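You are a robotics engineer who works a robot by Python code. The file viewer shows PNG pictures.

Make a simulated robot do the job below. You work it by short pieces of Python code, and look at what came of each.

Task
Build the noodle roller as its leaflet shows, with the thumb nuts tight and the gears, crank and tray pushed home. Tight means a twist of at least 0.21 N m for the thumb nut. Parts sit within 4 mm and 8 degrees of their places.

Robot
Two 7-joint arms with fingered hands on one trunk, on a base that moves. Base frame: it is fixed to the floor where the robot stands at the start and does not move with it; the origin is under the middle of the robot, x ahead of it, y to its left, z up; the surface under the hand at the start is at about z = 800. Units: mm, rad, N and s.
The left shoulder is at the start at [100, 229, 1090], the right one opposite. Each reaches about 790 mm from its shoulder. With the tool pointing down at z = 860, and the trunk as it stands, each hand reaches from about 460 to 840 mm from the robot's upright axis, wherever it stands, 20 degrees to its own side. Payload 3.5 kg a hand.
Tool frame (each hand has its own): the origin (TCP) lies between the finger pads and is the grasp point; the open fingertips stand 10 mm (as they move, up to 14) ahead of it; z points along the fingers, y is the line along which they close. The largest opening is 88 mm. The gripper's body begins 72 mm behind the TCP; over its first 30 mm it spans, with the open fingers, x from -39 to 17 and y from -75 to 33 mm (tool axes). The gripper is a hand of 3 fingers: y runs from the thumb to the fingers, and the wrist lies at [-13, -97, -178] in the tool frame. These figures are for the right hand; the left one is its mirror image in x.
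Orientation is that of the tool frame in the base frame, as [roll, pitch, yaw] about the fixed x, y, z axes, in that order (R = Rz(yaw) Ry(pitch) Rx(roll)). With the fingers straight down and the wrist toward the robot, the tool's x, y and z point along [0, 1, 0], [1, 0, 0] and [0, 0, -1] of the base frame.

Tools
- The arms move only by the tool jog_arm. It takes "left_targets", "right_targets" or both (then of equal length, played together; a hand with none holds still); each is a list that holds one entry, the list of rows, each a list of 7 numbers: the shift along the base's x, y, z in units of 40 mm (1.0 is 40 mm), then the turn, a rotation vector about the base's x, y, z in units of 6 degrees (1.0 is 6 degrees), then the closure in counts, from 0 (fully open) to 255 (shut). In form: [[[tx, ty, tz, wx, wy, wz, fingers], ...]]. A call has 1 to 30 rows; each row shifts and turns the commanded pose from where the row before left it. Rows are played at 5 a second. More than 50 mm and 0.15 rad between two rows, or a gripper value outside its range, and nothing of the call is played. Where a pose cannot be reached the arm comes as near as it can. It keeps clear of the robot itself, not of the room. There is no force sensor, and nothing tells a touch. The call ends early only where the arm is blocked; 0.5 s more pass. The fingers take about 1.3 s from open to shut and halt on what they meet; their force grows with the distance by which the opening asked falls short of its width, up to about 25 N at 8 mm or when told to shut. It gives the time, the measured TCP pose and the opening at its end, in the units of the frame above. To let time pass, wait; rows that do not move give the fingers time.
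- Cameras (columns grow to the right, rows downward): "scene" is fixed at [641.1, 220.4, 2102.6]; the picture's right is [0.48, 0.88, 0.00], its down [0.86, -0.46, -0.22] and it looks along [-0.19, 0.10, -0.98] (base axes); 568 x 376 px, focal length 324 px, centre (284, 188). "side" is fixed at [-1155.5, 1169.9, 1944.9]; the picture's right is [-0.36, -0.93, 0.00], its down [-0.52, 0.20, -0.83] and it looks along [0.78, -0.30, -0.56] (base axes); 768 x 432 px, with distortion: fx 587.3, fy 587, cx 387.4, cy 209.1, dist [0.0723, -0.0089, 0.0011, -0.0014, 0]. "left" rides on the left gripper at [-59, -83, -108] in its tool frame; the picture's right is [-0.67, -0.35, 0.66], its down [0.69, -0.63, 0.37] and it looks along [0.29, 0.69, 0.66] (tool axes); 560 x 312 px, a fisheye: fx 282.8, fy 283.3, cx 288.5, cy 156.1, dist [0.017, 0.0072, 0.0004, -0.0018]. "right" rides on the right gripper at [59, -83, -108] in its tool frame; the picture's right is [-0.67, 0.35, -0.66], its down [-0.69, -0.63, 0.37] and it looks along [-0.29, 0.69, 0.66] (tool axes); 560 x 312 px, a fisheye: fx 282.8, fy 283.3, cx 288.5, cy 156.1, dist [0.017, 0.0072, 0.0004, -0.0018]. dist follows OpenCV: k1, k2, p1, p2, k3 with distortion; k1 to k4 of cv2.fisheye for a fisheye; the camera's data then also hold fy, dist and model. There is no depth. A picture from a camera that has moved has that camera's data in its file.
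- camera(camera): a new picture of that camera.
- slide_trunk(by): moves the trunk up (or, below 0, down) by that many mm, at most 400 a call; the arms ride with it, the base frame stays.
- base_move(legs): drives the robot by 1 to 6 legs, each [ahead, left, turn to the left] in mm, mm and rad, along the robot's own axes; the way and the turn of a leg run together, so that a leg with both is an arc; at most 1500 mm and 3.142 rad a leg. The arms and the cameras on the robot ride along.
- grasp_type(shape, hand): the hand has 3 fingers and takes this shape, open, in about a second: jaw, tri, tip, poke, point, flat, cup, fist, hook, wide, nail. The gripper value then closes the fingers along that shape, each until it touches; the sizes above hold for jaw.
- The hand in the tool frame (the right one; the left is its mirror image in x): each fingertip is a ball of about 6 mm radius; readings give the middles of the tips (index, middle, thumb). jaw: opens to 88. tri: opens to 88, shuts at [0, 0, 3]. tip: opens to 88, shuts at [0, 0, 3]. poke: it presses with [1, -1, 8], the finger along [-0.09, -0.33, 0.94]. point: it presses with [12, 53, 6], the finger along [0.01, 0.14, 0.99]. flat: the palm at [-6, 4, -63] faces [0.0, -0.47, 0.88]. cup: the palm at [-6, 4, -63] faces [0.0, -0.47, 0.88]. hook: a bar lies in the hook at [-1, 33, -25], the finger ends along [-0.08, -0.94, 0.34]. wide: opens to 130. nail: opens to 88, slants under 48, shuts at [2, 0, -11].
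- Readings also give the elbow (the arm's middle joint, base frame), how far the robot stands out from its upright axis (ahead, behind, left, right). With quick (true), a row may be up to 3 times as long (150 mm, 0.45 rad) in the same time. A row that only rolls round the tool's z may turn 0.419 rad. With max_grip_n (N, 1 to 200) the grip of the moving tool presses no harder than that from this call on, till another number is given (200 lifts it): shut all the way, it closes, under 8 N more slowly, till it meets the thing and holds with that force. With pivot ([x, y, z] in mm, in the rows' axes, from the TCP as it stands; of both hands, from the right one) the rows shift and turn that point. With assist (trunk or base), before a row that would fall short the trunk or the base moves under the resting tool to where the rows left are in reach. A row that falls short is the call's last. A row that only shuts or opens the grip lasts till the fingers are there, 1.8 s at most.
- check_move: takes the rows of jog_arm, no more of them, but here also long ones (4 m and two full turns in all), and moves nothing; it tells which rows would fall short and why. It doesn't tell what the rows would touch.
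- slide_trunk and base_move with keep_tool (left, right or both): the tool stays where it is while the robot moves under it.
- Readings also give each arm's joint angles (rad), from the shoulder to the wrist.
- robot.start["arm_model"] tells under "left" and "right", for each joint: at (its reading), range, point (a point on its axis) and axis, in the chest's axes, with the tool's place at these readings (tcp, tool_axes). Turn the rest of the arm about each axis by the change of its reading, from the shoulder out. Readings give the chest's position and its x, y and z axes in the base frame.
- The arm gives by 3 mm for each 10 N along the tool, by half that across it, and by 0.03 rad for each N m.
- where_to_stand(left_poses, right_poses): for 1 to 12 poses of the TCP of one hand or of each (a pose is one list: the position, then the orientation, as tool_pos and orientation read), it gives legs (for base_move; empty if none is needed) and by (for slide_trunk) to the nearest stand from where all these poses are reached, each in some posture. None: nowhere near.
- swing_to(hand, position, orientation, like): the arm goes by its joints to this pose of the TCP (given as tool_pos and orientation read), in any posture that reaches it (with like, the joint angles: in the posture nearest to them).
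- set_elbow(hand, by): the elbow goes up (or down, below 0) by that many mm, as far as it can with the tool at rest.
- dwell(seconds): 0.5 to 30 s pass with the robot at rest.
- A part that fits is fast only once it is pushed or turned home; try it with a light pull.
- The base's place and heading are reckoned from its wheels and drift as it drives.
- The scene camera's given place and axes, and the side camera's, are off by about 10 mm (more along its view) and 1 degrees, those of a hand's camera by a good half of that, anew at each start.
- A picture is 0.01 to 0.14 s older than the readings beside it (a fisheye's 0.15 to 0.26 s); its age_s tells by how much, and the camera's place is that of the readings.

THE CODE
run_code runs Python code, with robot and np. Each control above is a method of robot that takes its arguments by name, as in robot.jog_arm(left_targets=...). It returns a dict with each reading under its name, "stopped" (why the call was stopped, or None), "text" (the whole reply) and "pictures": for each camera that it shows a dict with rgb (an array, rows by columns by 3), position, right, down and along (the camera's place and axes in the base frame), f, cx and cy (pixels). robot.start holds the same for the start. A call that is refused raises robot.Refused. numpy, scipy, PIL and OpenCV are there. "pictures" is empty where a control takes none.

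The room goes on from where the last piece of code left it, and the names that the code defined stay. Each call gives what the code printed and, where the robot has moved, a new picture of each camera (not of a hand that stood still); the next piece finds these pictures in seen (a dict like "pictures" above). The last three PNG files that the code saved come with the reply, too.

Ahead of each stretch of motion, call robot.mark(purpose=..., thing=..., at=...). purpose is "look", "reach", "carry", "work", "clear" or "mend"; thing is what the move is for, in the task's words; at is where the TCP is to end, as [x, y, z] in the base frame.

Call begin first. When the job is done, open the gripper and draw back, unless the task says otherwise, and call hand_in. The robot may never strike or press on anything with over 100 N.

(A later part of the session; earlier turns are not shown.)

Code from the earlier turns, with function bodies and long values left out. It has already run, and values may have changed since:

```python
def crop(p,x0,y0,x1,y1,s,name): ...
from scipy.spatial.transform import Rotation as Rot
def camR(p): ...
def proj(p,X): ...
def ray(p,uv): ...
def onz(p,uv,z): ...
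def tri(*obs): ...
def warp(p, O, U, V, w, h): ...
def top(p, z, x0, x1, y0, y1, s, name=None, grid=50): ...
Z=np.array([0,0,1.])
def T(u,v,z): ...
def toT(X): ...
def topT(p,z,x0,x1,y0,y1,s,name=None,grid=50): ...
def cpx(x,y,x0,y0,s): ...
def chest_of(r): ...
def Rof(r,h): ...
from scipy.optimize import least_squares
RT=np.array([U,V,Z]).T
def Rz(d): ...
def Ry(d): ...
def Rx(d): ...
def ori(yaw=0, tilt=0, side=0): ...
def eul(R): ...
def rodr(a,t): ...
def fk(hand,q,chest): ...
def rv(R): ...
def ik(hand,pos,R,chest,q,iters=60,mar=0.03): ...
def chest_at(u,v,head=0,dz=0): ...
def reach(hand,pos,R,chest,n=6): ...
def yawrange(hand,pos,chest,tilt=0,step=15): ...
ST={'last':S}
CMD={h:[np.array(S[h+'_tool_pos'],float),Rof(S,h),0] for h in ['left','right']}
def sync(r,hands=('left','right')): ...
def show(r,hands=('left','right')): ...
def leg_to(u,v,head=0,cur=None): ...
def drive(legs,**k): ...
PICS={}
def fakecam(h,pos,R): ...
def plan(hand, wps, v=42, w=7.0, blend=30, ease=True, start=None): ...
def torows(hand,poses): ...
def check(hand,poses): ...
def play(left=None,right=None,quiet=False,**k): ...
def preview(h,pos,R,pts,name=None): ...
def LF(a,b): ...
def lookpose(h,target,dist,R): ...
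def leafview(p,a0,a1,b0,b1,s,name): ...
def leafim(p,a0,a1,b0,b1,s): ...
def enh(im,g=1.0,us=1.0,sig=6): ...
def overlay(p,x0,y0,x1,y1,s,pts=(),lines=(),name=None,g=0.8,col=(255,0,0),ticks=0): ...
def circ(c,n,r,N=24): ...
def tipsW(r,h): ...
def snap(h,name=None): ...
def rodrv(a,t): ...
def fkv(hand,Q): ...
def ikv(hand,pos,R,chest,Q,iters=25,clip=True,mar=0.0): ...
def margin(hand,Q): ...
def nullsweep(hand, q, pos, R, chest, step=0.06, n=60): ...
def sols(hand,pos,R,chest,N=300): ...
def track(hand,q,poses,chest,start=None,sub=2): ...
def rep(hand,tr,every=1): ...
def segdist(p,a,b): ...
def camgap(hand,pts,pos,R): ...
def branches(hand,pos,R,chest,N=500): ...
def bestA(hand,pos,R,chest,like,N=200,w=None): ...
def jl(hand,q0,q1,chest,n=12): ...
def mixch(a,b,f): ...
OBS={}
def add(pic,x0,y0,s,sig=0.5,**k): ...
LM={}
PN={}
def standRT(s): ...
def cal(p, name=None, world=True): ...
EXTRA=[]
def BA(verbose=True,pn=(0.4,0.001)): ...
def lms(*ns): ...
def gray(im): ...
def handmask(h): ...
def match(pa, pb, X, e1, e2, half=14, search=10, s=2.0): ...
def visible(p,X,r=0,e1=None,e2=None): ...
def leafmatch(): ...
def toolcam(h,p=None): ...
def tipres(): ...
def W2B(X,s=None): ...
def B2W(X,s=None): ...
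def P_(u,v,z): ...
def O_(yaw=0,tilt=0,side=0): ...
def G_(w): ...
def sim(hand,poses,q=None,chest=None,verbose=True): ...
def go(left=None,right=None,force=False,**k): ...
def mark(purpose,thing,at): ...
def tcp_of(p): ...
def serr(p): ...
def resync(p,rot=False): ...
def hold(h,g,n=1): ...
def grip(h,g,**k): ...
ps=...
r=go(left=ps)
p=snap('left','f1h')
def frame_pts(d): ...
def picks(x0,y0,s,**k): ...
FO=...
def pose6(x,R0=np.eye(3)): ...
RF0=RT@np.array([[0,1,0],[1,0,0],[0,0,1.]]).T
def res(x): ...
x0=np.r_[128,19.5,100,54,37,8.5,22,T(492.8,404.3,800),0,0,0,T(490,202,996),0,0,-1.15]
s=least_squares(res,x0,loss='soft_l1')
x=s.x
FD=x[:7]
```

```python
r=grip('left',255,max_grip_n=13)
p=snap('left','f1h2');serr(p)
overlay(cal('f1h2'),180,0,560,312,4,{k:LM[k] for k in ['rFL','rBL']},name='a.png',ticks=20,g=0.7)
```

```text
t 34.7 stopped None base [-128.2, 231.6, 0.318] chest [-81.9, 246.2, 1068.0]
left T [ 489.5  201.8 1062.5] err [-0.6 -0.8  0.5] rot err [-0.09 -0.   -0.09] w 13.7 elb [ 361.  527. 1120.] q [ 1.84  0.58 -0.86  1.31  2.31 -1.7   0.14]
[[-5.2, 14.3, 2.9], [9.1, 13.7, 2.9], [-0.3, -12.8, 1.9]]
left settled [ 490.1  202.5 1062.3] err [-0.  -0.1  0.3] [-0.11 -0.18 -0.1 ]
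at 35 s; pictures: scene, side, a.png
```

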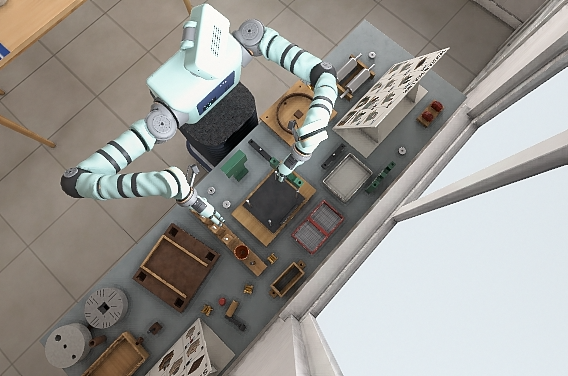

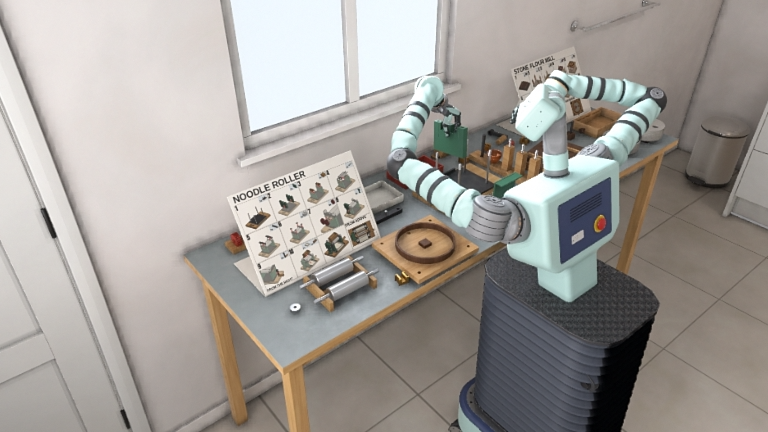

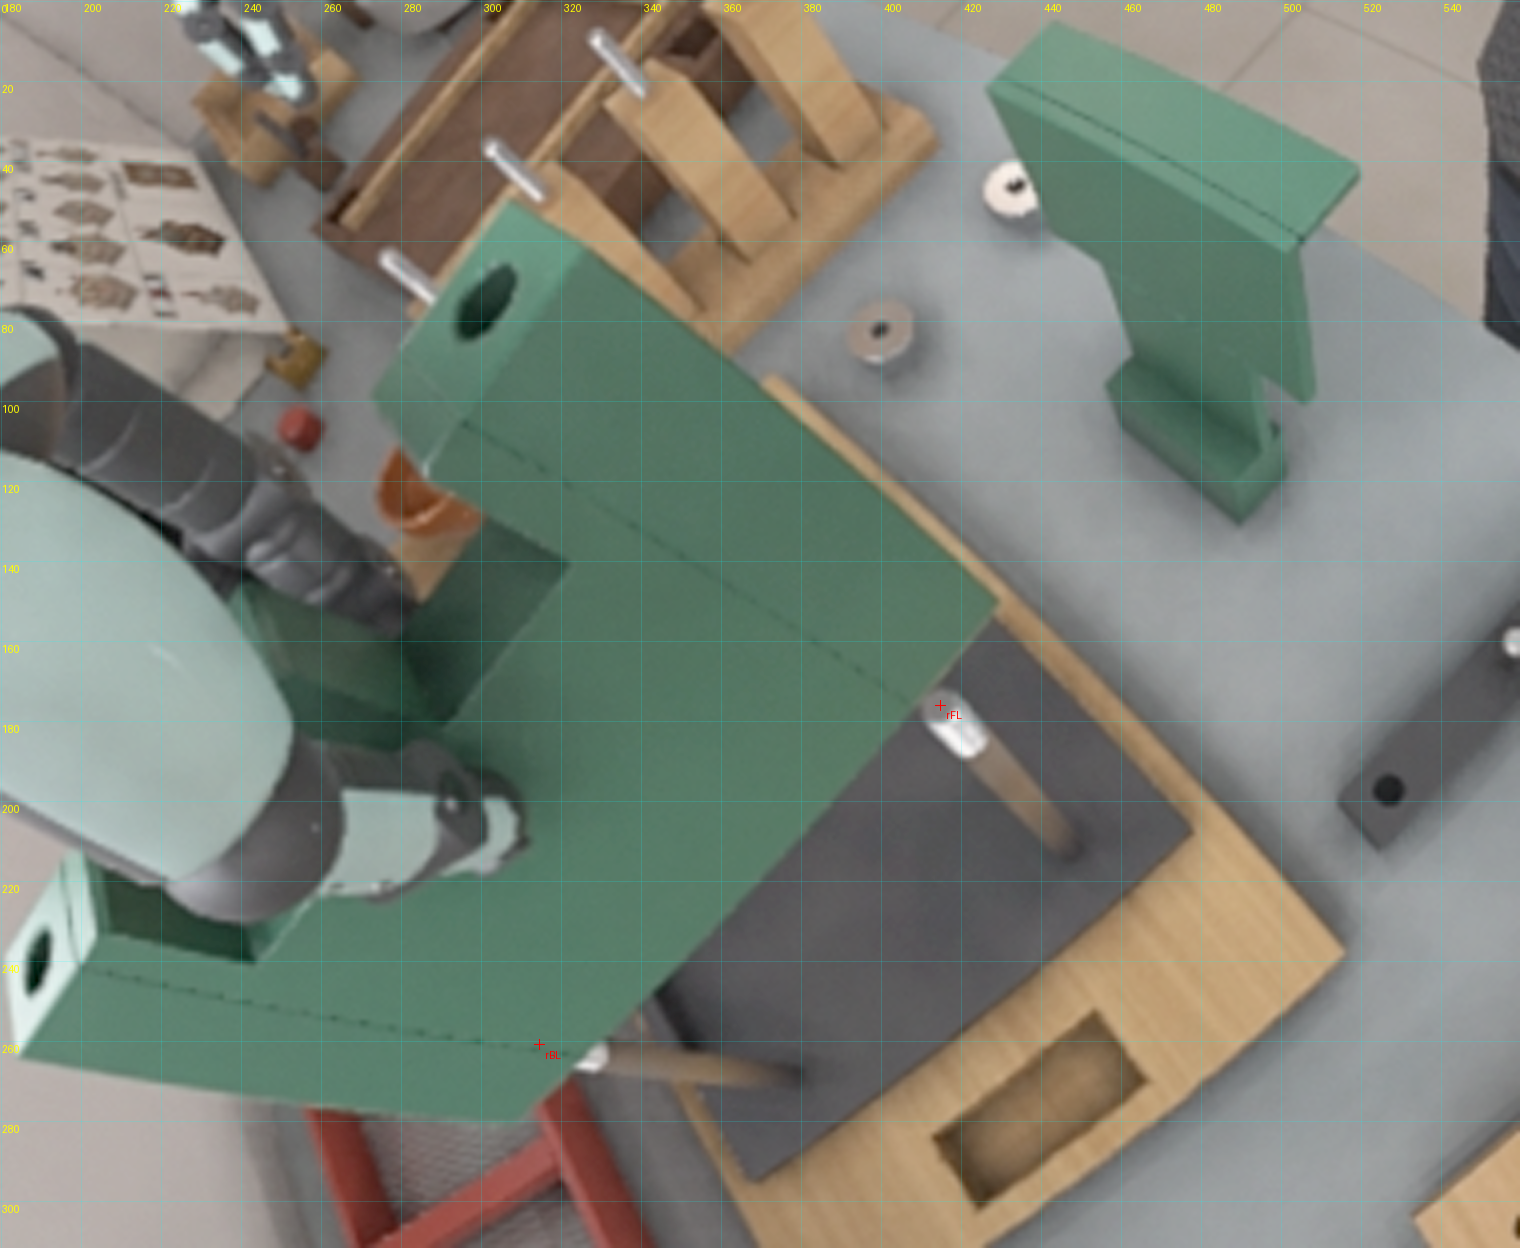

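```python
def fitpose(P,obs,t0,R0,prior=None):
    def res(x):
        t,R=pose6(x,R0);o=[(proj(cal(k),[R@P[n]+t for n in ob])-np.array(list(ob.values()))).ravel() for k,ob in obs.items()]
        if prior: o.append(prior(t,R))
        return np.concatenate(o)
    s=least_squares(res,np.r_[t0,0,0,0],loss='soft_l1',x_scale=[1,1,1,.01,.01,.01]);t,R=pose6(s.x,R0)
    C=np.linalg.inv(s.jac.T@s.jac)*0.25
    print('rms %.2f max %.2f'%(s.fun.std(),np.abs(s.fun).max()),'t',toT(t).round(1),'sd',np.sqrt(np.diag(RT.T@C[:3,:3]@RT)).round(1),np.degrees(np.sqrt(np.diag(RT.T@C[3:,3:]@RT))).round(2));print((RT.T@R).round(3))
    return t,R
FP=frame_pts(FD)
ob={'f1h2':picks(180,0,4,tFR=(583,243),tBR=(509,197),hR=(486,302),tiFR=(424,474),tiBR=(370,396),soFR=(571,566),siFR=(440,730),bFR=(1000,602),bFL=(522,1123),tFL=(20,1058),hL=(39,962),tiFL=(100,932),soFL=(255,964))}
t,R=fitpose(FP,ob,T(490,202,996),Rz(-90)@RF0)
print({k:toT(R@FP[k]+t).round(1) for k in['hbR','hbL','hR','hL']})
def boxl(P,names,t,R): return [R@P[n]+t for n in names]
FL_=[['bFR','bFL','tFL','tiFL','soFL','siFL','mFL','mFR','siFR','soFR','tiFR','tFR','bFR'],['tFR','tBR','tiBR','tiFR'],['tFL','tBL','tiBL','tiFL']]
overlay(cal('f1h2'),180,0,460,312,5,{k:LM[k] for k in ['rFL','rBL']},[boxl(FP,l,t,R) for l in FL_]+[circ(R@FP[k]+t,R[:,2],4.5) for k in['hR','hL','hbR','hbL']],name='a.png',g=0.7)
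```

```text
rms 0.71 max 1.96 t [483.2 207.4 993.6] sd [0.2 0.3 0.2] [0.23 0.14 0.21]
[[ 0.991  0.077  0.111]
 [ 0.086 -0.993 -0.077]
 [-0.104 -0.086  0.991]]
{'hbR': array([429.9, 202.7, 999.2]), 'hbL': array([536.6, 212. , 987.9]), 'hR': array([ 440.9,  195.1, 1097.3]), 'hL': array([ 547.6,  204.4, 1086. ])}
at 35 s; pictures: a.png
```

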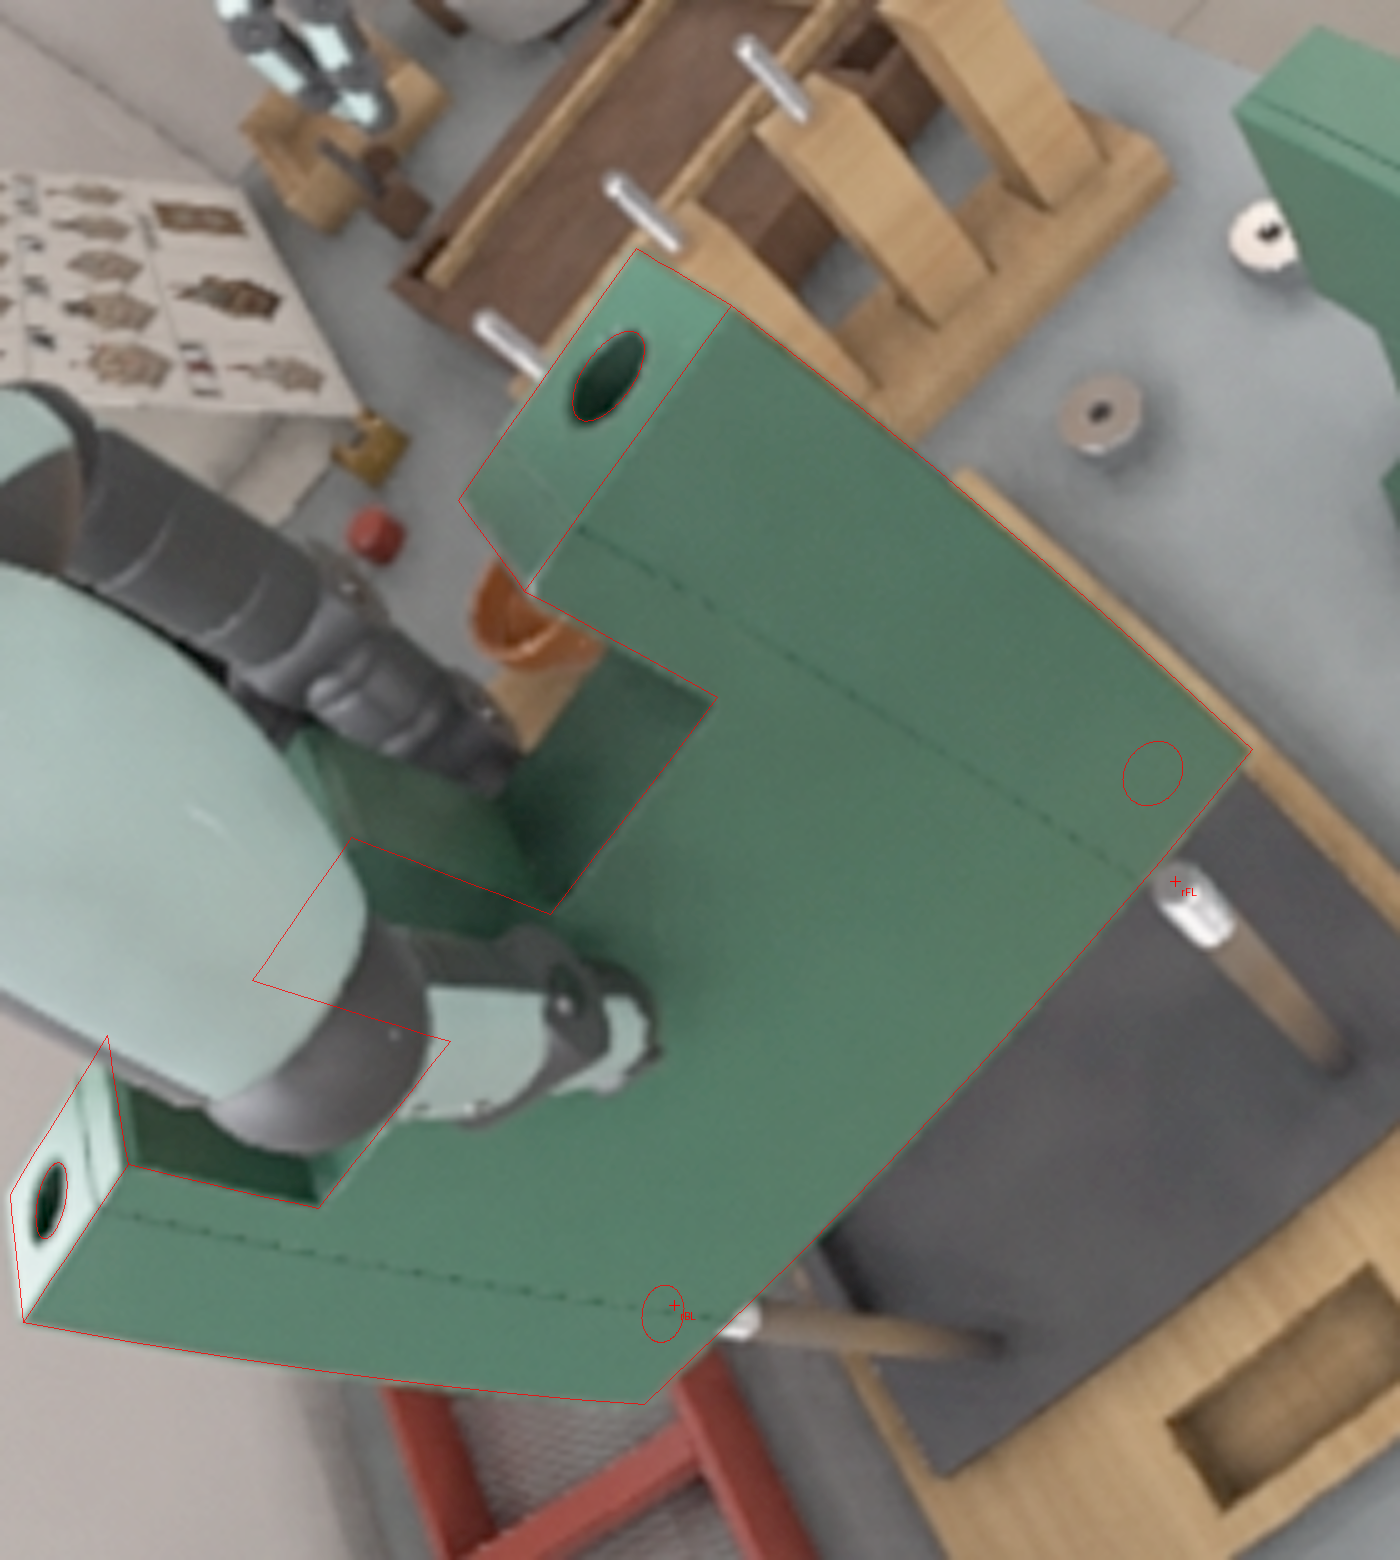

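```python
add('r1',0,0,5,1.0,bFL=(157,349),bBL=(480,156),bFR=(555,777),bBR=(832,515))
add('s0left',260,0,5,1.0,bFL=(1063,340),bBL=(770,284));add('f1a',260,0,5,1.0,bBL=(1277,207));add('f1b',240,0,5,1.0,bBL=(1266,185));add('hiL',300,0,5,1.0,bBL=(1107,651))
add('hiR',0,0,5,1.0,bFL=(198,746),bBL=(390,577),bFR=(466,1016),bBR=(637,823));add('f1h',200,0,4,1.0,bFL=(988,845),bBL=(719,1076))
BA(0,pn=(0.6,0.0015))
def basecon():
    L={k:toT(LM[k]) for k in ['rFL','rBL','rFR','rBR','bFL','bBL','bFR','bBR','wFL','wBL','wFR','wBR','kFL','kBL','kFR','kBR','pFL','pBL']};o=[]
    for g in (['rFL','rBL','rFR','rBR'],['wFL','wBL','wFR','wBR','kFL','kBL','kFR','kBR'],['pFL','pBL','bFL','bBL','bFR','bBR']):
        o+=[L[k][2]-L[g[0]][2] for k in g[1:]]
    for k in['FL','BL','FR','BR']: o+=list(L['r'+k][:2]-L['b'+k][:2])
    e=L['wBL']-L['wBR']+L['wFL']-L['wFR'];e=e[:2]/np.linalg.norm(e[:2]);f=np.array([e[1],-e[0]])
    for c in 'rwk':
        o+=[(L[c+'BL']-L[c+'BR'])[:2]@f,(L[c+'FL']-L[c+'FR'])[:2]@f,(L[c+'BL']-L[c+'FL'])[:2]@e,(L[c+'BR']-L[c+'FR'])[:2]@e]
    o+=[(L['pBL']-L['pFL'])[:2]@e]
    return np.array(o)/0.1
EXTRA[:]=[tipres,basecon]
BA(1,pn=(0.6,0.0015));lms('rFL','rBL','rFR','rBR','wFL','wFR','wBL','wBR','kBL','kBR','kFR','kFL','pFL','pBL','f1bR','f1bL','f1R','f1L');print(tipres()*2)
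t,R=fitpose(FP,ob,T(490,202,996),Rz(-90)@RF0)
```

```text
chi2/n 0.17 622
left dt(tool) [  4.6 -12.    3.7] +- [0.6 0.6 0.9] dr [-0.35 -0.3  -0.05] +- [0.08 0.09 0.08]
right dt(tool) [-3.7  5.1  3.9] +- [1.1 1.1 1.1] dr [ 0.22 -0.18 -0.06] +- [0.16 0.15 0.11]
scene [0. 0. 0.] [0. 0. 0.]
side [0. 0. 0.] [0. 0. 0.]
stand 0 [ 0.7 -2. ] -0.45 +- [1.  0.9]
f1g 7 rms 1.17 [('kBL', [2.7, 0.4])] (array([-0.9, -0.3,  0.1]), array([ 0.04, -0.06, -0.01]))
rFL [437.6 200.9 967.5]
rBL [545.6 202.2 967.5]
rFR [439.4  51.9 967.5]
rBR [547.4  53.2 967.5]
wFL [395.4 275.8 825.9]
wFR [399.1 -23.3 825.9]
wBL [585.2 278.2 825.9]
wBR [588.9 -20.9 825.9]
kBL [520.7 268.2 825.9]
kBR [521.1 241.6 825.9]
kFR [460.  240.9 825.9]
kFL [459.6 267.4 825.9]
pFL [406.6 220.5 832.6]
pBL [574.7 222.6 832.6]
f1bR [485.9 339.  800.7]
f1bL [482.8 468.8 800.2]
f1R [494.7 350.1 901. ]
f1L [492.1 457.8 901.1]
[-2.13791913  1.2329969  -0.62955087 -0.40149565  0.80057054 -0.02349473 -0.75235791 -0.14978393]
rms 0.71 max 1.96 t [483.2 207.2 993.9] sd [0.2 0.3 0.2] [0.23 0.14 0.21]
[[ 0.991  0.078  0.111]
 [ 0.087 -0.993 -0.079]
 [-0.104 -0.088  0.991]]
at 35 s; pictures: none, as the robot has not moved
```

```python
AY=0.7;AC=T(492.5,127.05,0);RA_=RT@Rz(AY)
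def A_(a,b,z): return AC+RA_@np.array([a,b,z],float)      # assembly frame -> world
def toA(X): return (np.array(X,float)-AC)@RA_
def moveobj(h,t,R,t2,R2):
    # world pose of held thing (t,R) -> (t2,R2): the commanded tool pose for that
    Rs,ts=standRT(ST['stand']);P=B2W(CMD[h][0]);Rh=Rs@CMD[h][1];D=R2@R.T
    return W2B(t2+D@(P-t)),Rs.T@D@Rh
RFP=RA_@np.diag([1,-1,1.])
P1,R1=moveobj('left',t,R,A_(0,74.5,974.5),RFP);print(toT(P1).round(1),np.degrees(RT.T@rv(R1@CMD['left'][1].T)).round(1))
ps=plan('left',[(P1,R1)],v=12,w=3)
print(sim('left',ps+[(P1-Z*d,R1,255) for d in range(20,150,20)]))
r=go(left=ps);print(r['left_fingertips'])
p=snap('left','f1i');serr(p)
t2,R2=A_(0,74.5,974.5),RFP
rods=[[A_(a,b,832.6),A_(a,b,967.5)] for a in(-54,54) for b in(-74.5,74.5)]
overlay(cal('f1i'),180,0,460,312,5,[],[boxl(FP,l,t2,R2) for l in FL_]+[circ(R2@FP[k]+t2,R2[:,2],4.5) for k in['hR','hL']]+rods,name='a.png',g=0.7)
```

```text
[ 490.9  202.4 1043.1] [-4.8 -6.2 -4. ]
left ok rows 11 min margin 0.57 j5 row 0 err 0.0 camgap 91 max dq 0.05 elbow zmin 995 end elb [349. 552. 995.] q [ 1.43  0.56 -0.84  1.52  1.91 -1.4  -0.13]
(np.True_, array([ 1.43286472,  0.55715536, -0.83904089,  1.52488305,  1.91189983, -1.40397358, -0.13340048]))
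left ok rows 4 min margin 0.57 j5 row 0 err 0.0 camgap 91 max dq 0.05 elbow zmin 1087 end elb [ 362.  538. 1087.] q [ 1.72  0.6  -0.79  1.42  2.19 -1.59  0.  ]
t 36.0 stopped None base [-128.2, 231.6, 0.318] chest [-82.0, 246.3, 1068.0]
left T [ 491.6  203.1 1044.4] err [0.6 0.8 1.3] rot err [-0.05  0.22  0.37] w 14.2 elb [ 361.  539. 1091.] q [ 1.73  0.61 -0.79  1.44  2.18 -1.59  0.02]
[[-5.2, 14.3, 2.9], [9.5, 15.7, 2.7], [-0.3, -12.8, 3.1]]
left settled [ 493.1  202.  1045.1] err [ 2.1 -0.3  2. ] [0.01 0.19 0.31]
at 36 s; pictures: scene, left, side, a.png
```

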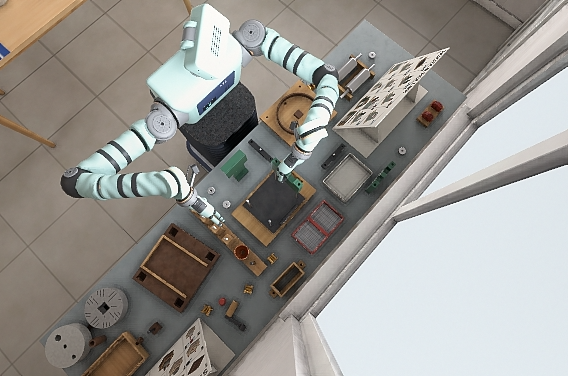

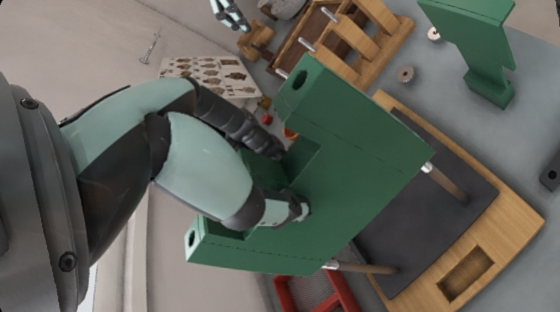

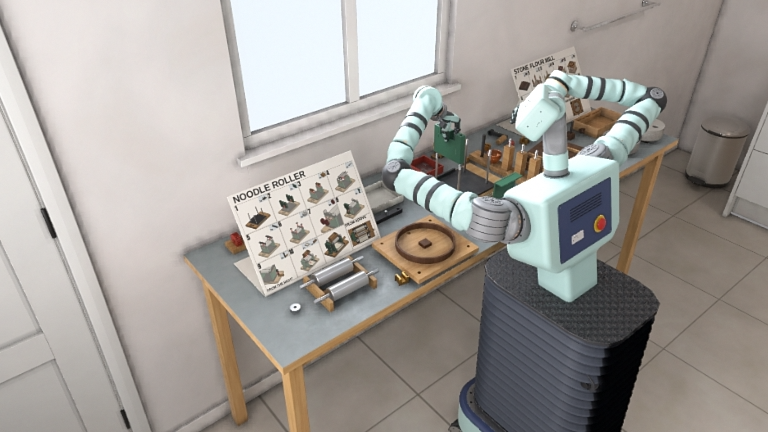

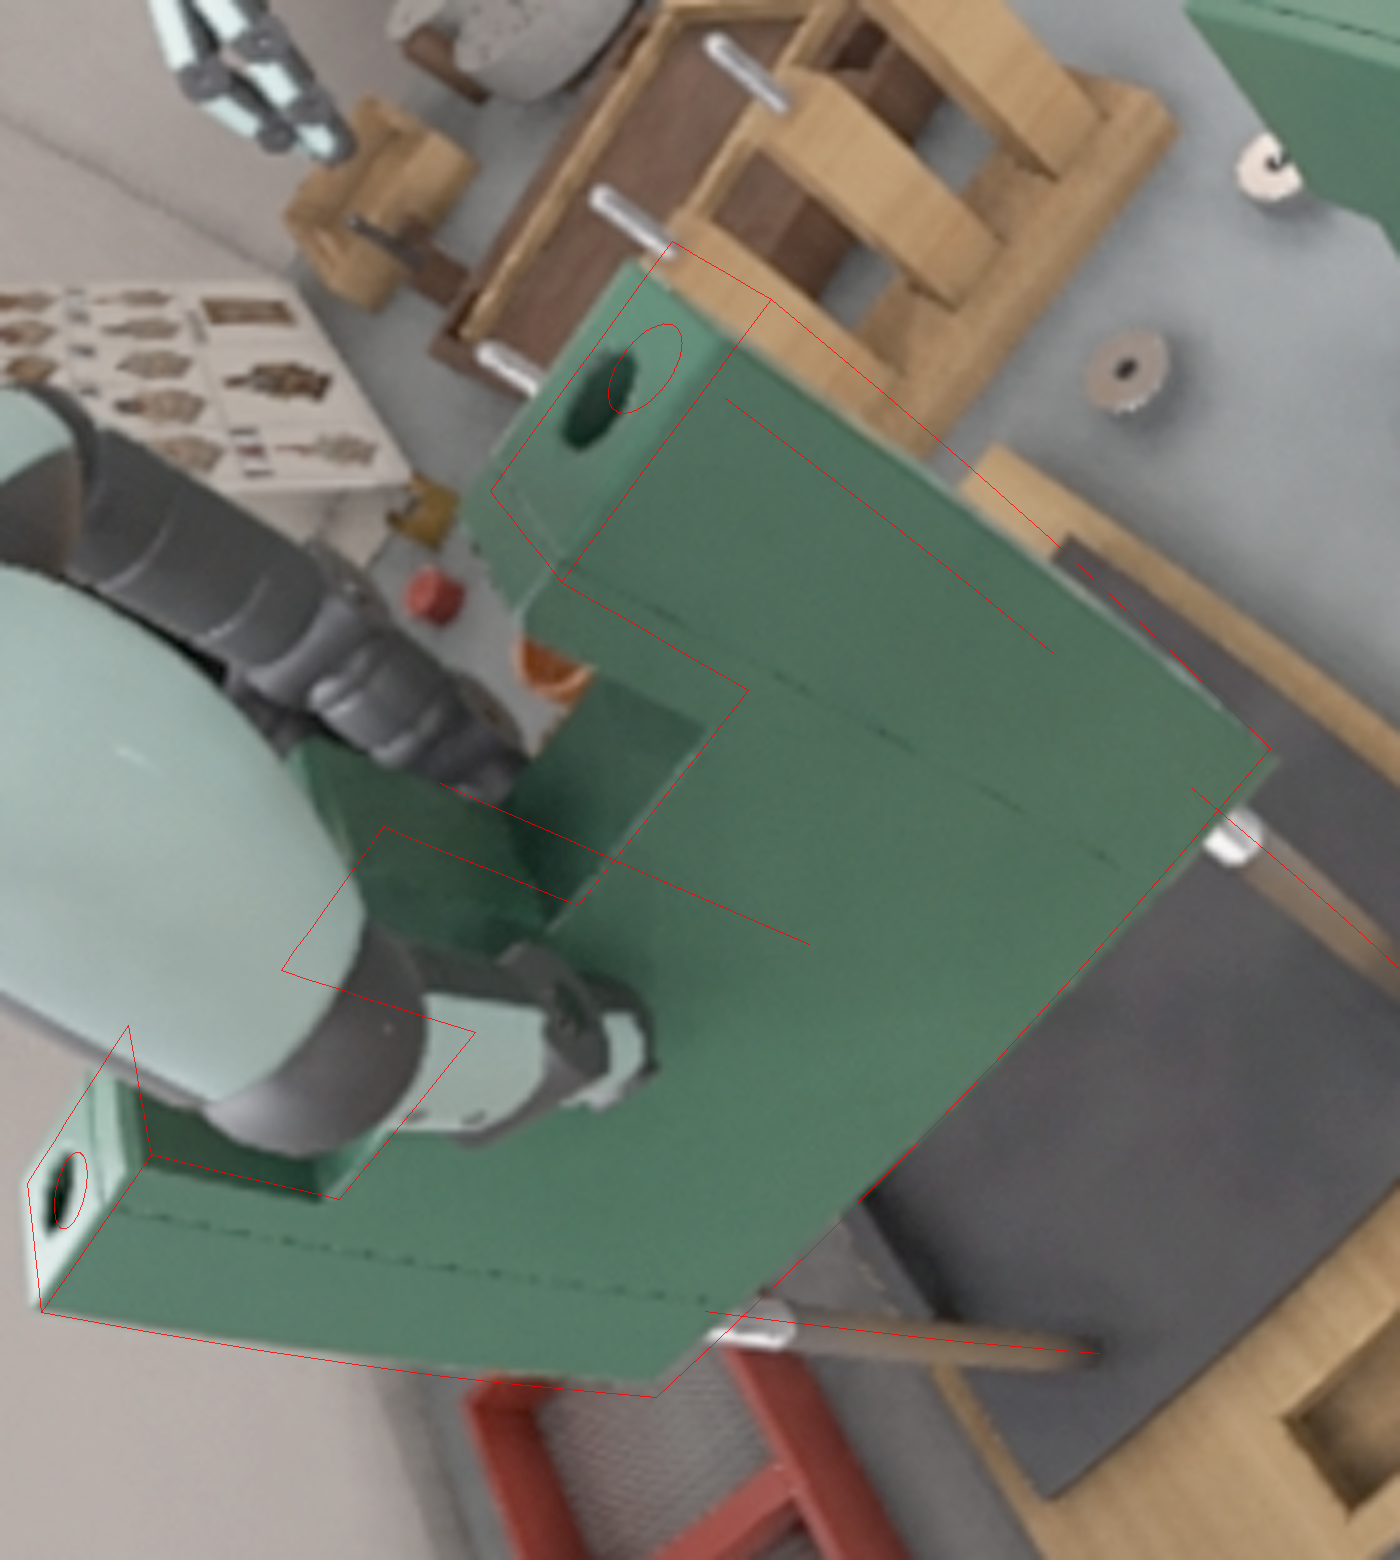

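```python
p=snap('left','f1i');serr(p);serr(seen['left']|{'cam':'left'})
overlay(cal('f1i'),180,0,560,312,4,{k:LM[k] for k in ['wFL','pFL','pBL','kFR','kFL','kBL','kBR','n1','wFR']},[boxl(FP,l,t2,R2) for l in FL_]+[circ(R2@FP[k]+t2,R2[:,2],4.5) for k in['hR','hL']]+rods,name='a.png',g=0.7)
overlay(cal('f1i'),180,0,560,312,4,name='b.png',g=0.7)
```

```text
left settled [ 493.1  202.  1045.1] err [ 2.1 -0.3  2. ] [0.01 0.19 0.31]
left settled [ 493.1  202.  1045.1] err [ 2.1 -0.3  2. ] [0.01 0.19 0.31]
at 36 s; pictures: a.png, b.png
```

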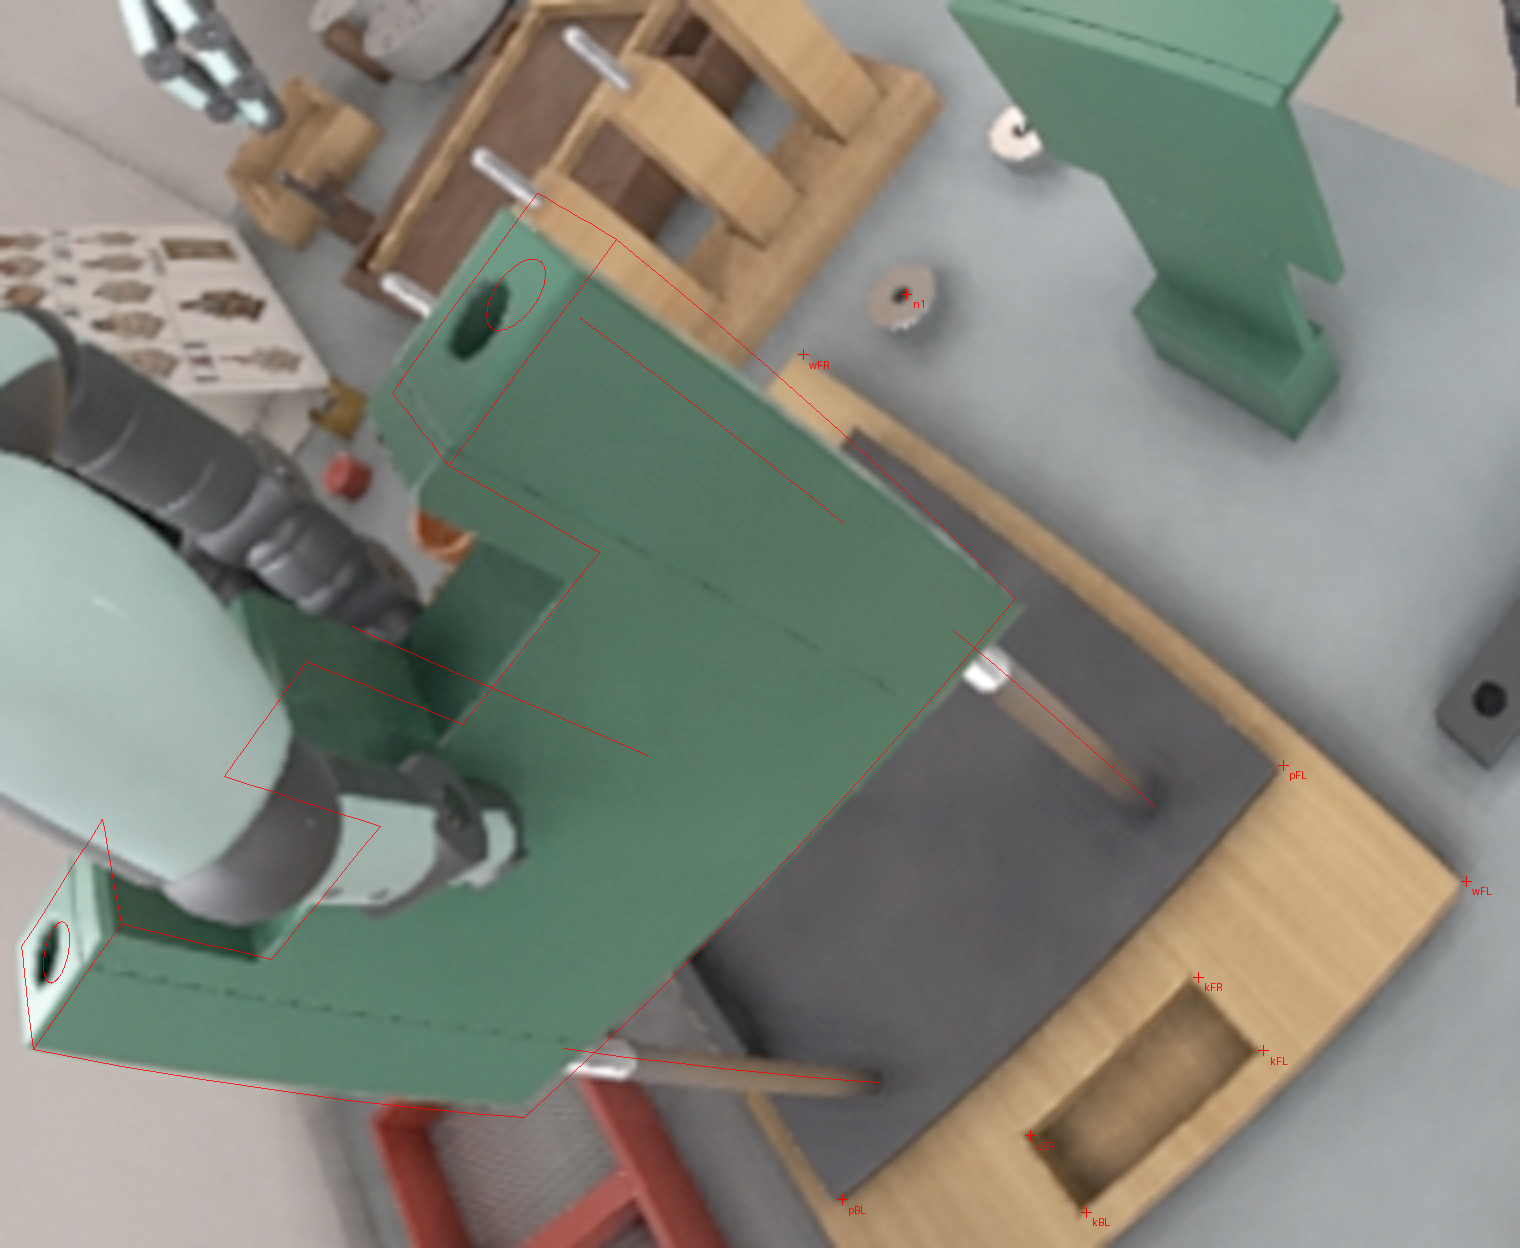

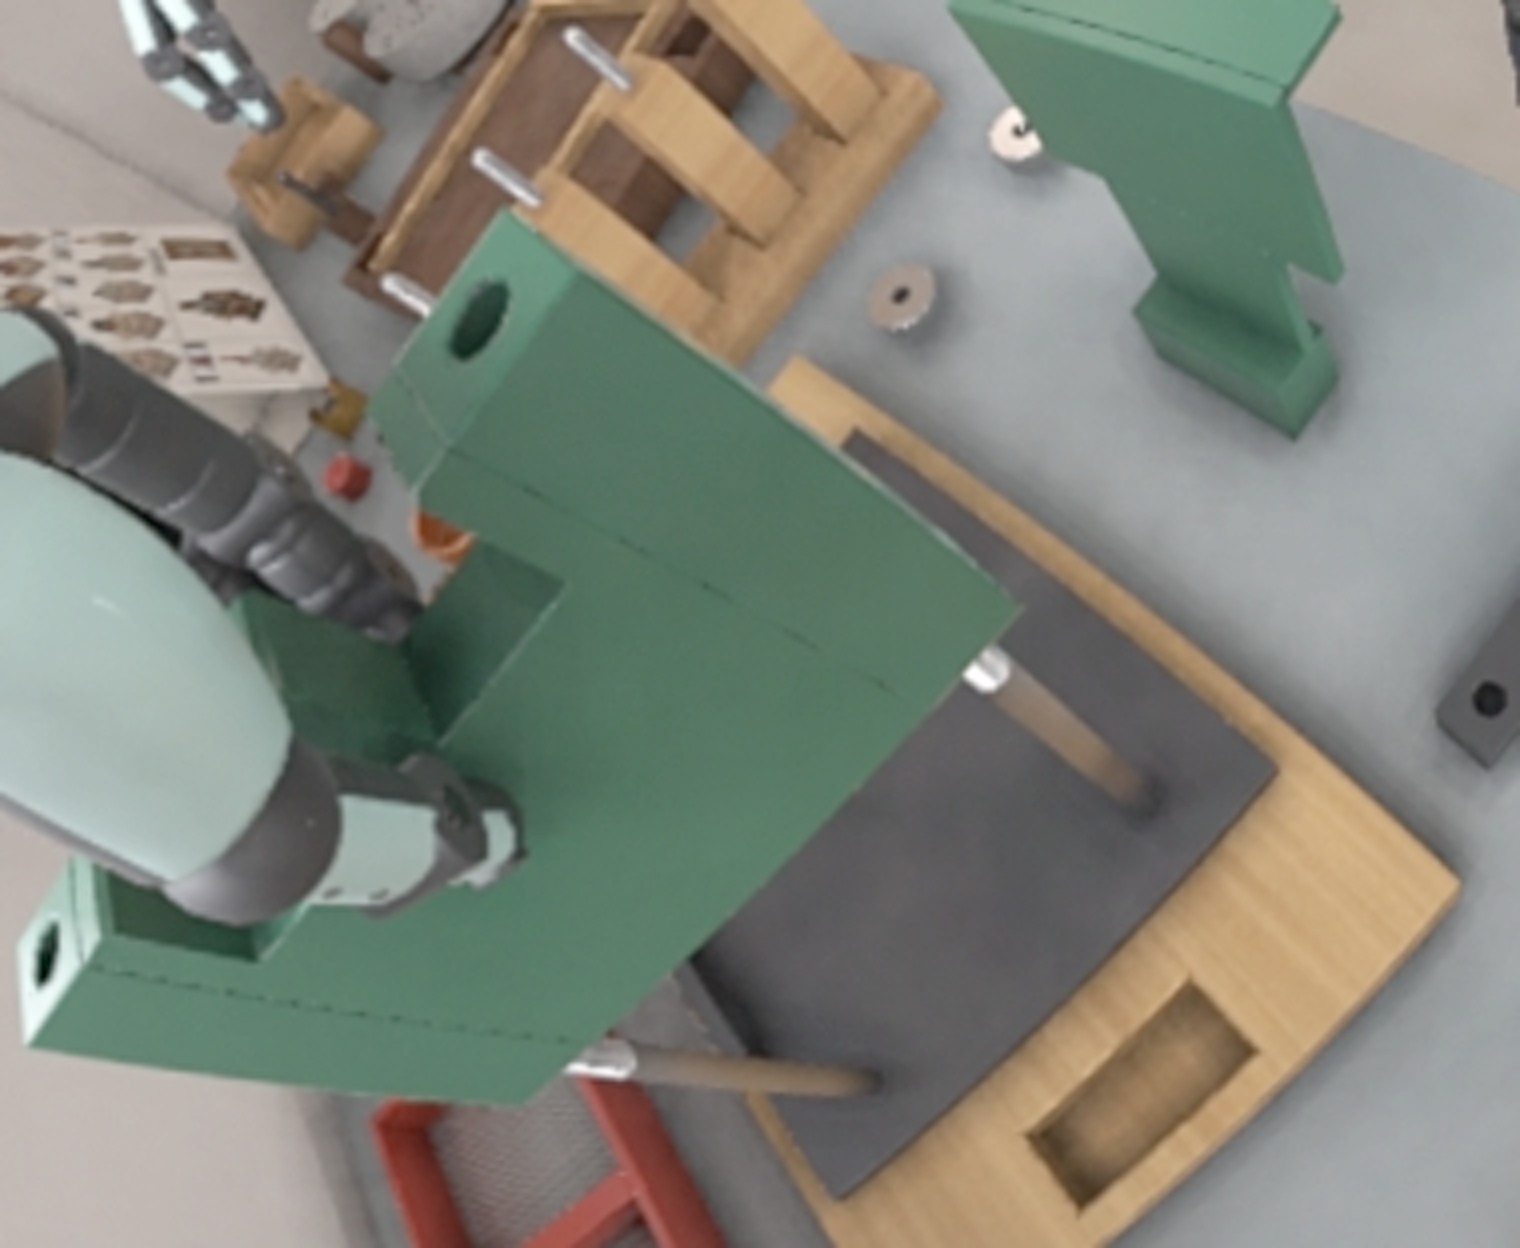

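```python
def locate(name,ob,sig=(1.0,0.0015),verbose=True):
    # fit only this picture's pose error to known world points ; ob: {landmark or key:(uv)} 
    X=np.array([LM[k] if isinstance(k,str) else k for k in ob]);uv=np.array(list(ob.values()))
    def res(x):
        PN[name]=x;return np.r_[(proj(cal(name),X)-uv).ravel()/0.4,x[:3]/sig[0],x[3:]/sig[1]]
    s=least_squares(res,np.zeros(6),x_scale=[1,1,1,.003,.003,.003],loss='soft_l1',f_scale=2);res(s.x)
    if verbose: print('locate',name,toT(s.x[:3]).round(1),np.degrees(s.x[3:]).round(2),'rms px',(s.fun[:-6].std()*0.4).round(2))
add('f1i',180,0,4,wFL=(1462,883),wFR=(797,356),pFL=(1278,768),pBL=(838,1196),kFR=(1191,979),kFL=(1261,1050),kBL=(1082,1210),kBR=(1026,1136),n1=(901,296),c1B=(1490,700))
add('f1i',180,0,4,1.0,bFL=(1143,795),bBL=(872,1082))
BA(1,pn=(0.9,0.0015));print(PN['f1i'],toT(PN['f1i'][:3]));lms('rFL','rBL','rFR','rBR')
ob={'f1i':picks(180,0,4,tFR=(573,264),tBR=(505,207),hR=(480,320),tiFR=(415,495),tiBR=(366,408),soFR=(566,580),siFR=(438,745),bFR=(1024,607),bFL=(521,1104),tFL=(28,1046),tBL=(17,944),hL=(47,957),tiFL=(103,933),soFL=(259,961))}
t,R=fitpose(FP,ob,T(490,202,975),RFP)
print({k:toT(R@FP[k]+t).round(1) for k in['hbR','hbL','hR','hL']})
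rods=[[LM['b'+k],LM['r'+k]] for k in('FL','BL')]
overlay(cal('f1i'),180,0,480,312,5,[],[boxl(FP,l,t,R) for l in FL_]+[circ(R@FP[k]+t,R[:,2],4.5) for k in['hR','hL','hbR','hbL']]+rods+[circ(LM[k],Z,4) for k in('rFL','rBL')],name='a.png',g=0.7)
```

```text
chi2/n 0.17 646
left dt(tool) [  4.5 -11.6   3. ] +- [0.7 0.7 0.9] dr [-0.3  -0.4  -0.05] +- [0.09 0.1  0.08]
right dt(tool) [-4.1  5.4  3.9] +- [1.2 1.2 1.1] dr [ 0.19 -0.12 -0.05] +- [0.16 0.15 0.11]
scene [0. 0. 0.] [0. 0. 0.]
side [0. 0. 0.] [0. 0. 0.]
stand 0 [ 0.9 -2. ] -0.45 +- [1.3 1.2]
f1g 7 rms 1.19 [('kBL', [2.8, 0.4])] (array([-1.3, -0.4,  0.2]), array([ 0.03, -0.04, -0.02]))
f1i 12 rms 1.0 [('bFL', [1.4, 2.8])] (array([-0.7,  0.1, -0. ]), array([-0.02, -0.04,  0.02]))
[-0.65249966  0.12899185 -0.02907475 -0.00040339 -0.00073393  0.00031861] [-0.57669792  0.33138227 -0.02907475]
rFL [437.5 200.4 968. ]
rBL [545.5 201.9 968. ]
rFR [439.5  51.7 968. ]
rBR [547.4  53.1 968. ]
rms 0.70 max 1.66 t [490.4 202.5 976.4] sd [0.2 0.3 0.2] [0.22 0.13 0.2 ]
[[ 0.998 -0.045  0.042]
 [-0.045 -0.999 -0.008]
 [-0.042 -0.006  0.999]]
{'hbR': array([436.7, 204.9, 978.7]), 'hbL': array([544.2, 200.1, 974.1]), 'hR': array([ 440.8,  204.1, 1077.5]), 'hL': array([ 548.3,  199.3, 1073. ])}
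at 36 s; pictures: a.png
```

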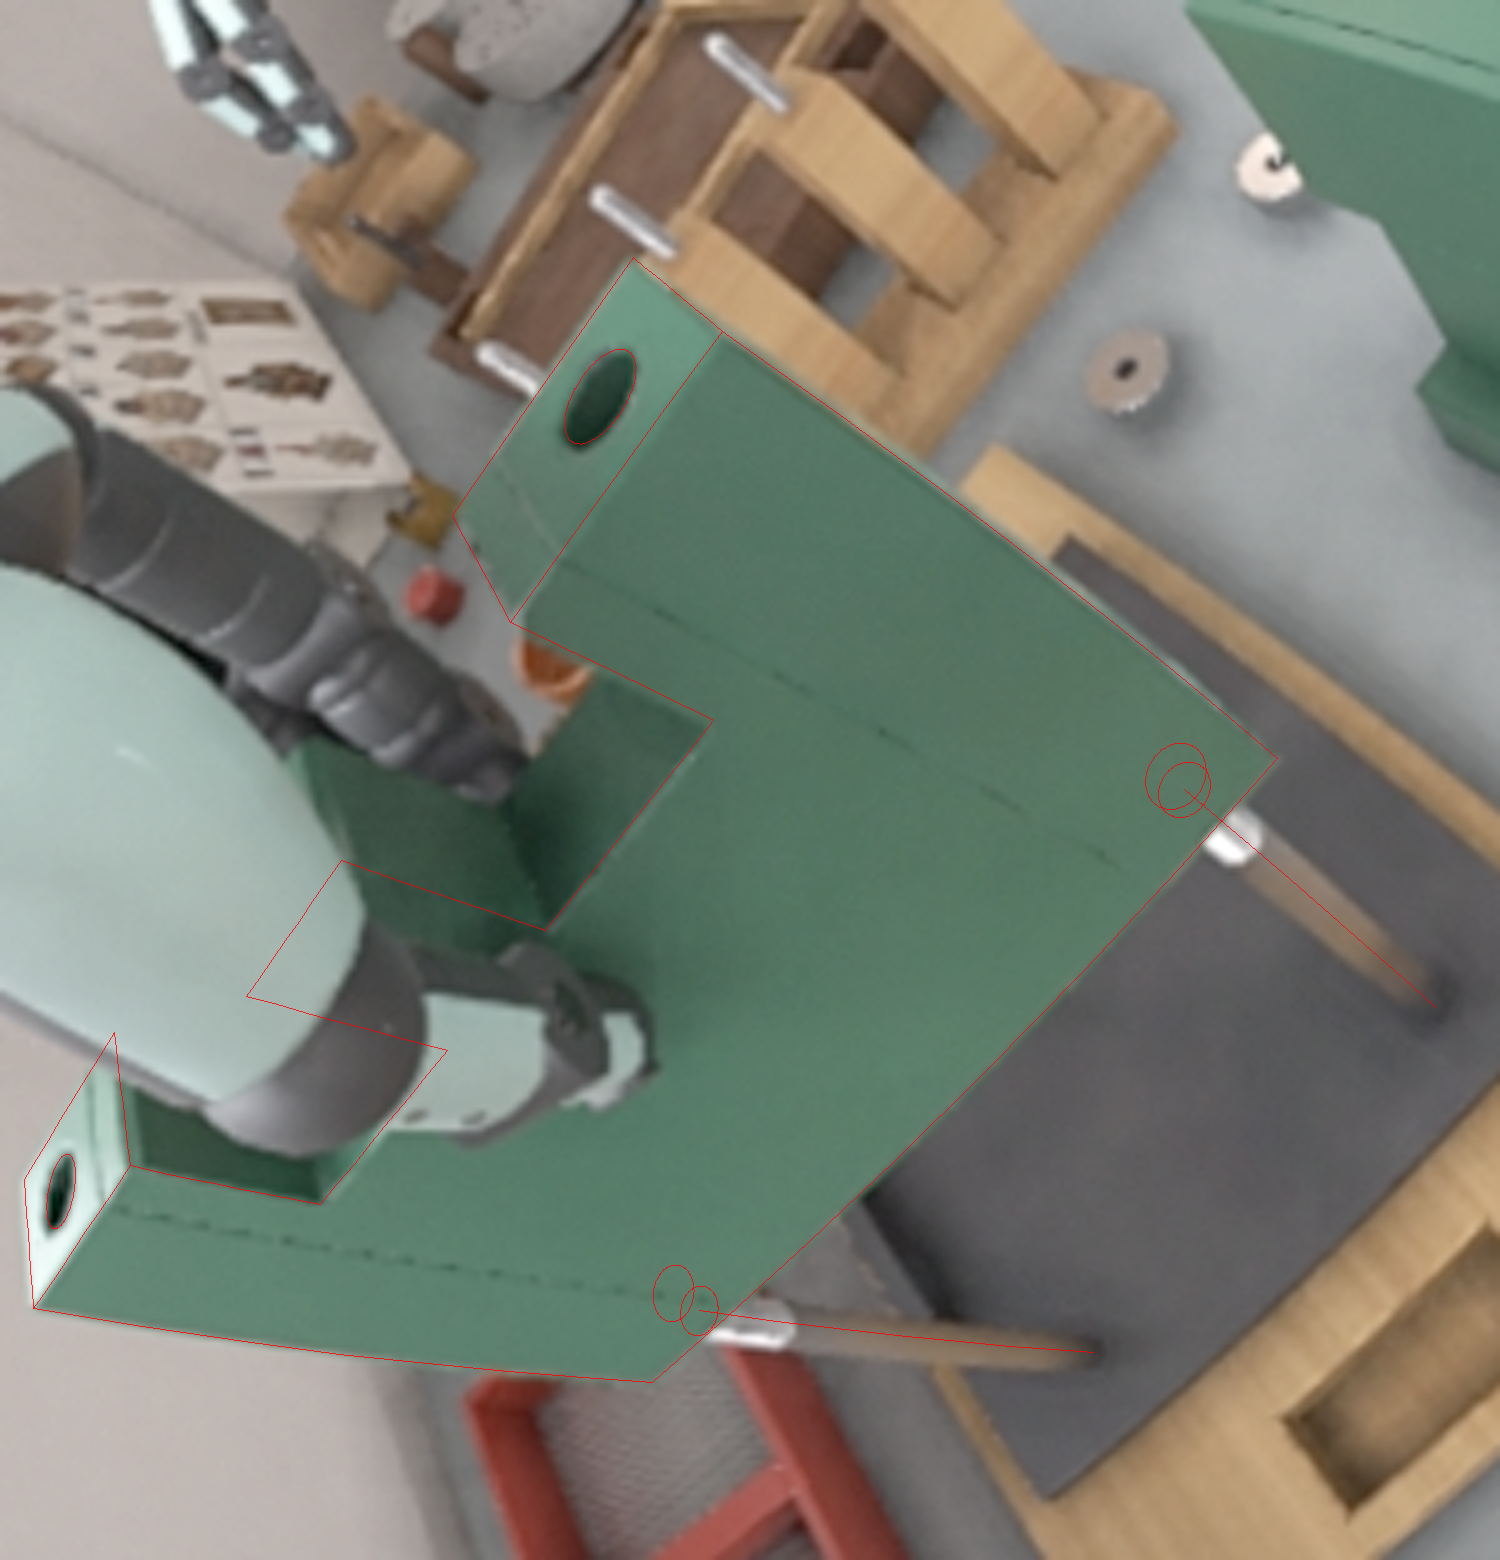

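```python
add('f1i',180,0,4,0.6,eFL=(987,669),eBL=(620,1061));add('f1h2',180,0,4,0.6,eFL=(968,738),eBL=(594,1055),rFL=(940,706),wFL=(1346,954),pFL=(1194,830),pBL=(755,1182),kFR=(1096,1010),kFL=(1149,1081),kBL=(980,1210),kBR=(930,1137))
add('r1',0,0,5,0.6,eFR=(660,505),eBR=(1020,237));add('s0left',260,0,5,0.6,eFL=(970,70),eBL=(627,55));add('hiL',300,0,5,0.6,eBL=(1104,496))
for k in [('f1i','bFL'),('f1h','bFL'),('f1g','kBL')]: OBS.pop(k,None)
def thrcon():
    L={k:toT(LM[k]) for k in ['rFL','rBL','eFL','eBL']}
    return np.r_[L['eFL'][:2]-L['rFL'][:2],L['eBL'][:2]-L['rBL'][:2],L['eFL'][2]-L['eBL'][2]]/0.1
BA(0,pn=(0.9,0.0015));EXTRA[:]=[tipres,basecon,thrcon]
BA(1,pn=(0.9,0.0015));print(toT(PN['f1i'][:3]));lms('rFL','rBL','rFR','rBR','eFL','wFL','pFL')
t,R=fitpose(FP,ob,T(490,202,975),RFP)
print({k:toT(R@FP[k]+t).round(1) for k in['hbR','hbL','hR','hL']})
def updA():
    global AC,RA_,AY,RFP
    c=np.mean([LM[k] for k in('rFL','rBL','rFR','rBR')],0);AC=c*np.array([1,1,0]);d=toT(LM['rBL']-LM['rFL']);AY=np.degrees(np.arctan2(d[1],d[0]));RA_=RT@Rz(AY);RFP=RA_@np.diag([1,-1,1.]);print('A',toT(c).round(1),round(AY,2),toA(LM['rBL']).round(1))
updA()
```

```text
chi2/n 0.16 670
left dt(tool) [  4.3 -11.7   3.2] +- [0.6 0.6 0.9] dr [-0.32 -0.36 -0.07] +- [0.09 0.1  0.08]
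right dt(tool) [-3.8  5.4  3.8] +- [1.1 1.2 1.1] dr [ 0.23 -0.14 -0.03] +- [0.16 0.15 0.11]
scene [0. 0. 0.] [0. 0. 0.]
side [0. 0. 0.] [0. 0. 0.]
stand 0 [ 0.7 -2. ] -0.47 +- [1.2 1.2]
[-0.76553097  0.37263566 -0.54060339]
rFL [437.6 200.8 968. ]
rBL [545.6 202.2 968. ]
rFR [439.5  51.8 968. ]
rBR [547.5  53.1 968. ]
eFL [437.6 200.8 948.2]
wFL [395.5 275.7 826.4]
pFL [406.7 220.3 833. ]
rms 0.70 max 1.66 t [490.2 202.5 975.8] sd [0.2 0.3 0.2] [0.22 0.13 0.2 ]
[[ 0.998 -0.046  0.041]
 [-0.045 -0.999 -0.007]
 [-0.041 -0.005  0.999]]
{'hbR': array([436.4, 204.9, 978. ]), 'hbL': array([543.9, 200. , 973.6]), 'hR': array([ 440.5,  204.2, 1076.9]), 'hL': array([ 548. ,  199.3, 1072.5])}
A [492.5 127.  968. ] 0.74 [ 54.   74.5 968. ]
at 36 s; pictures: none, as the robot has not moved
```

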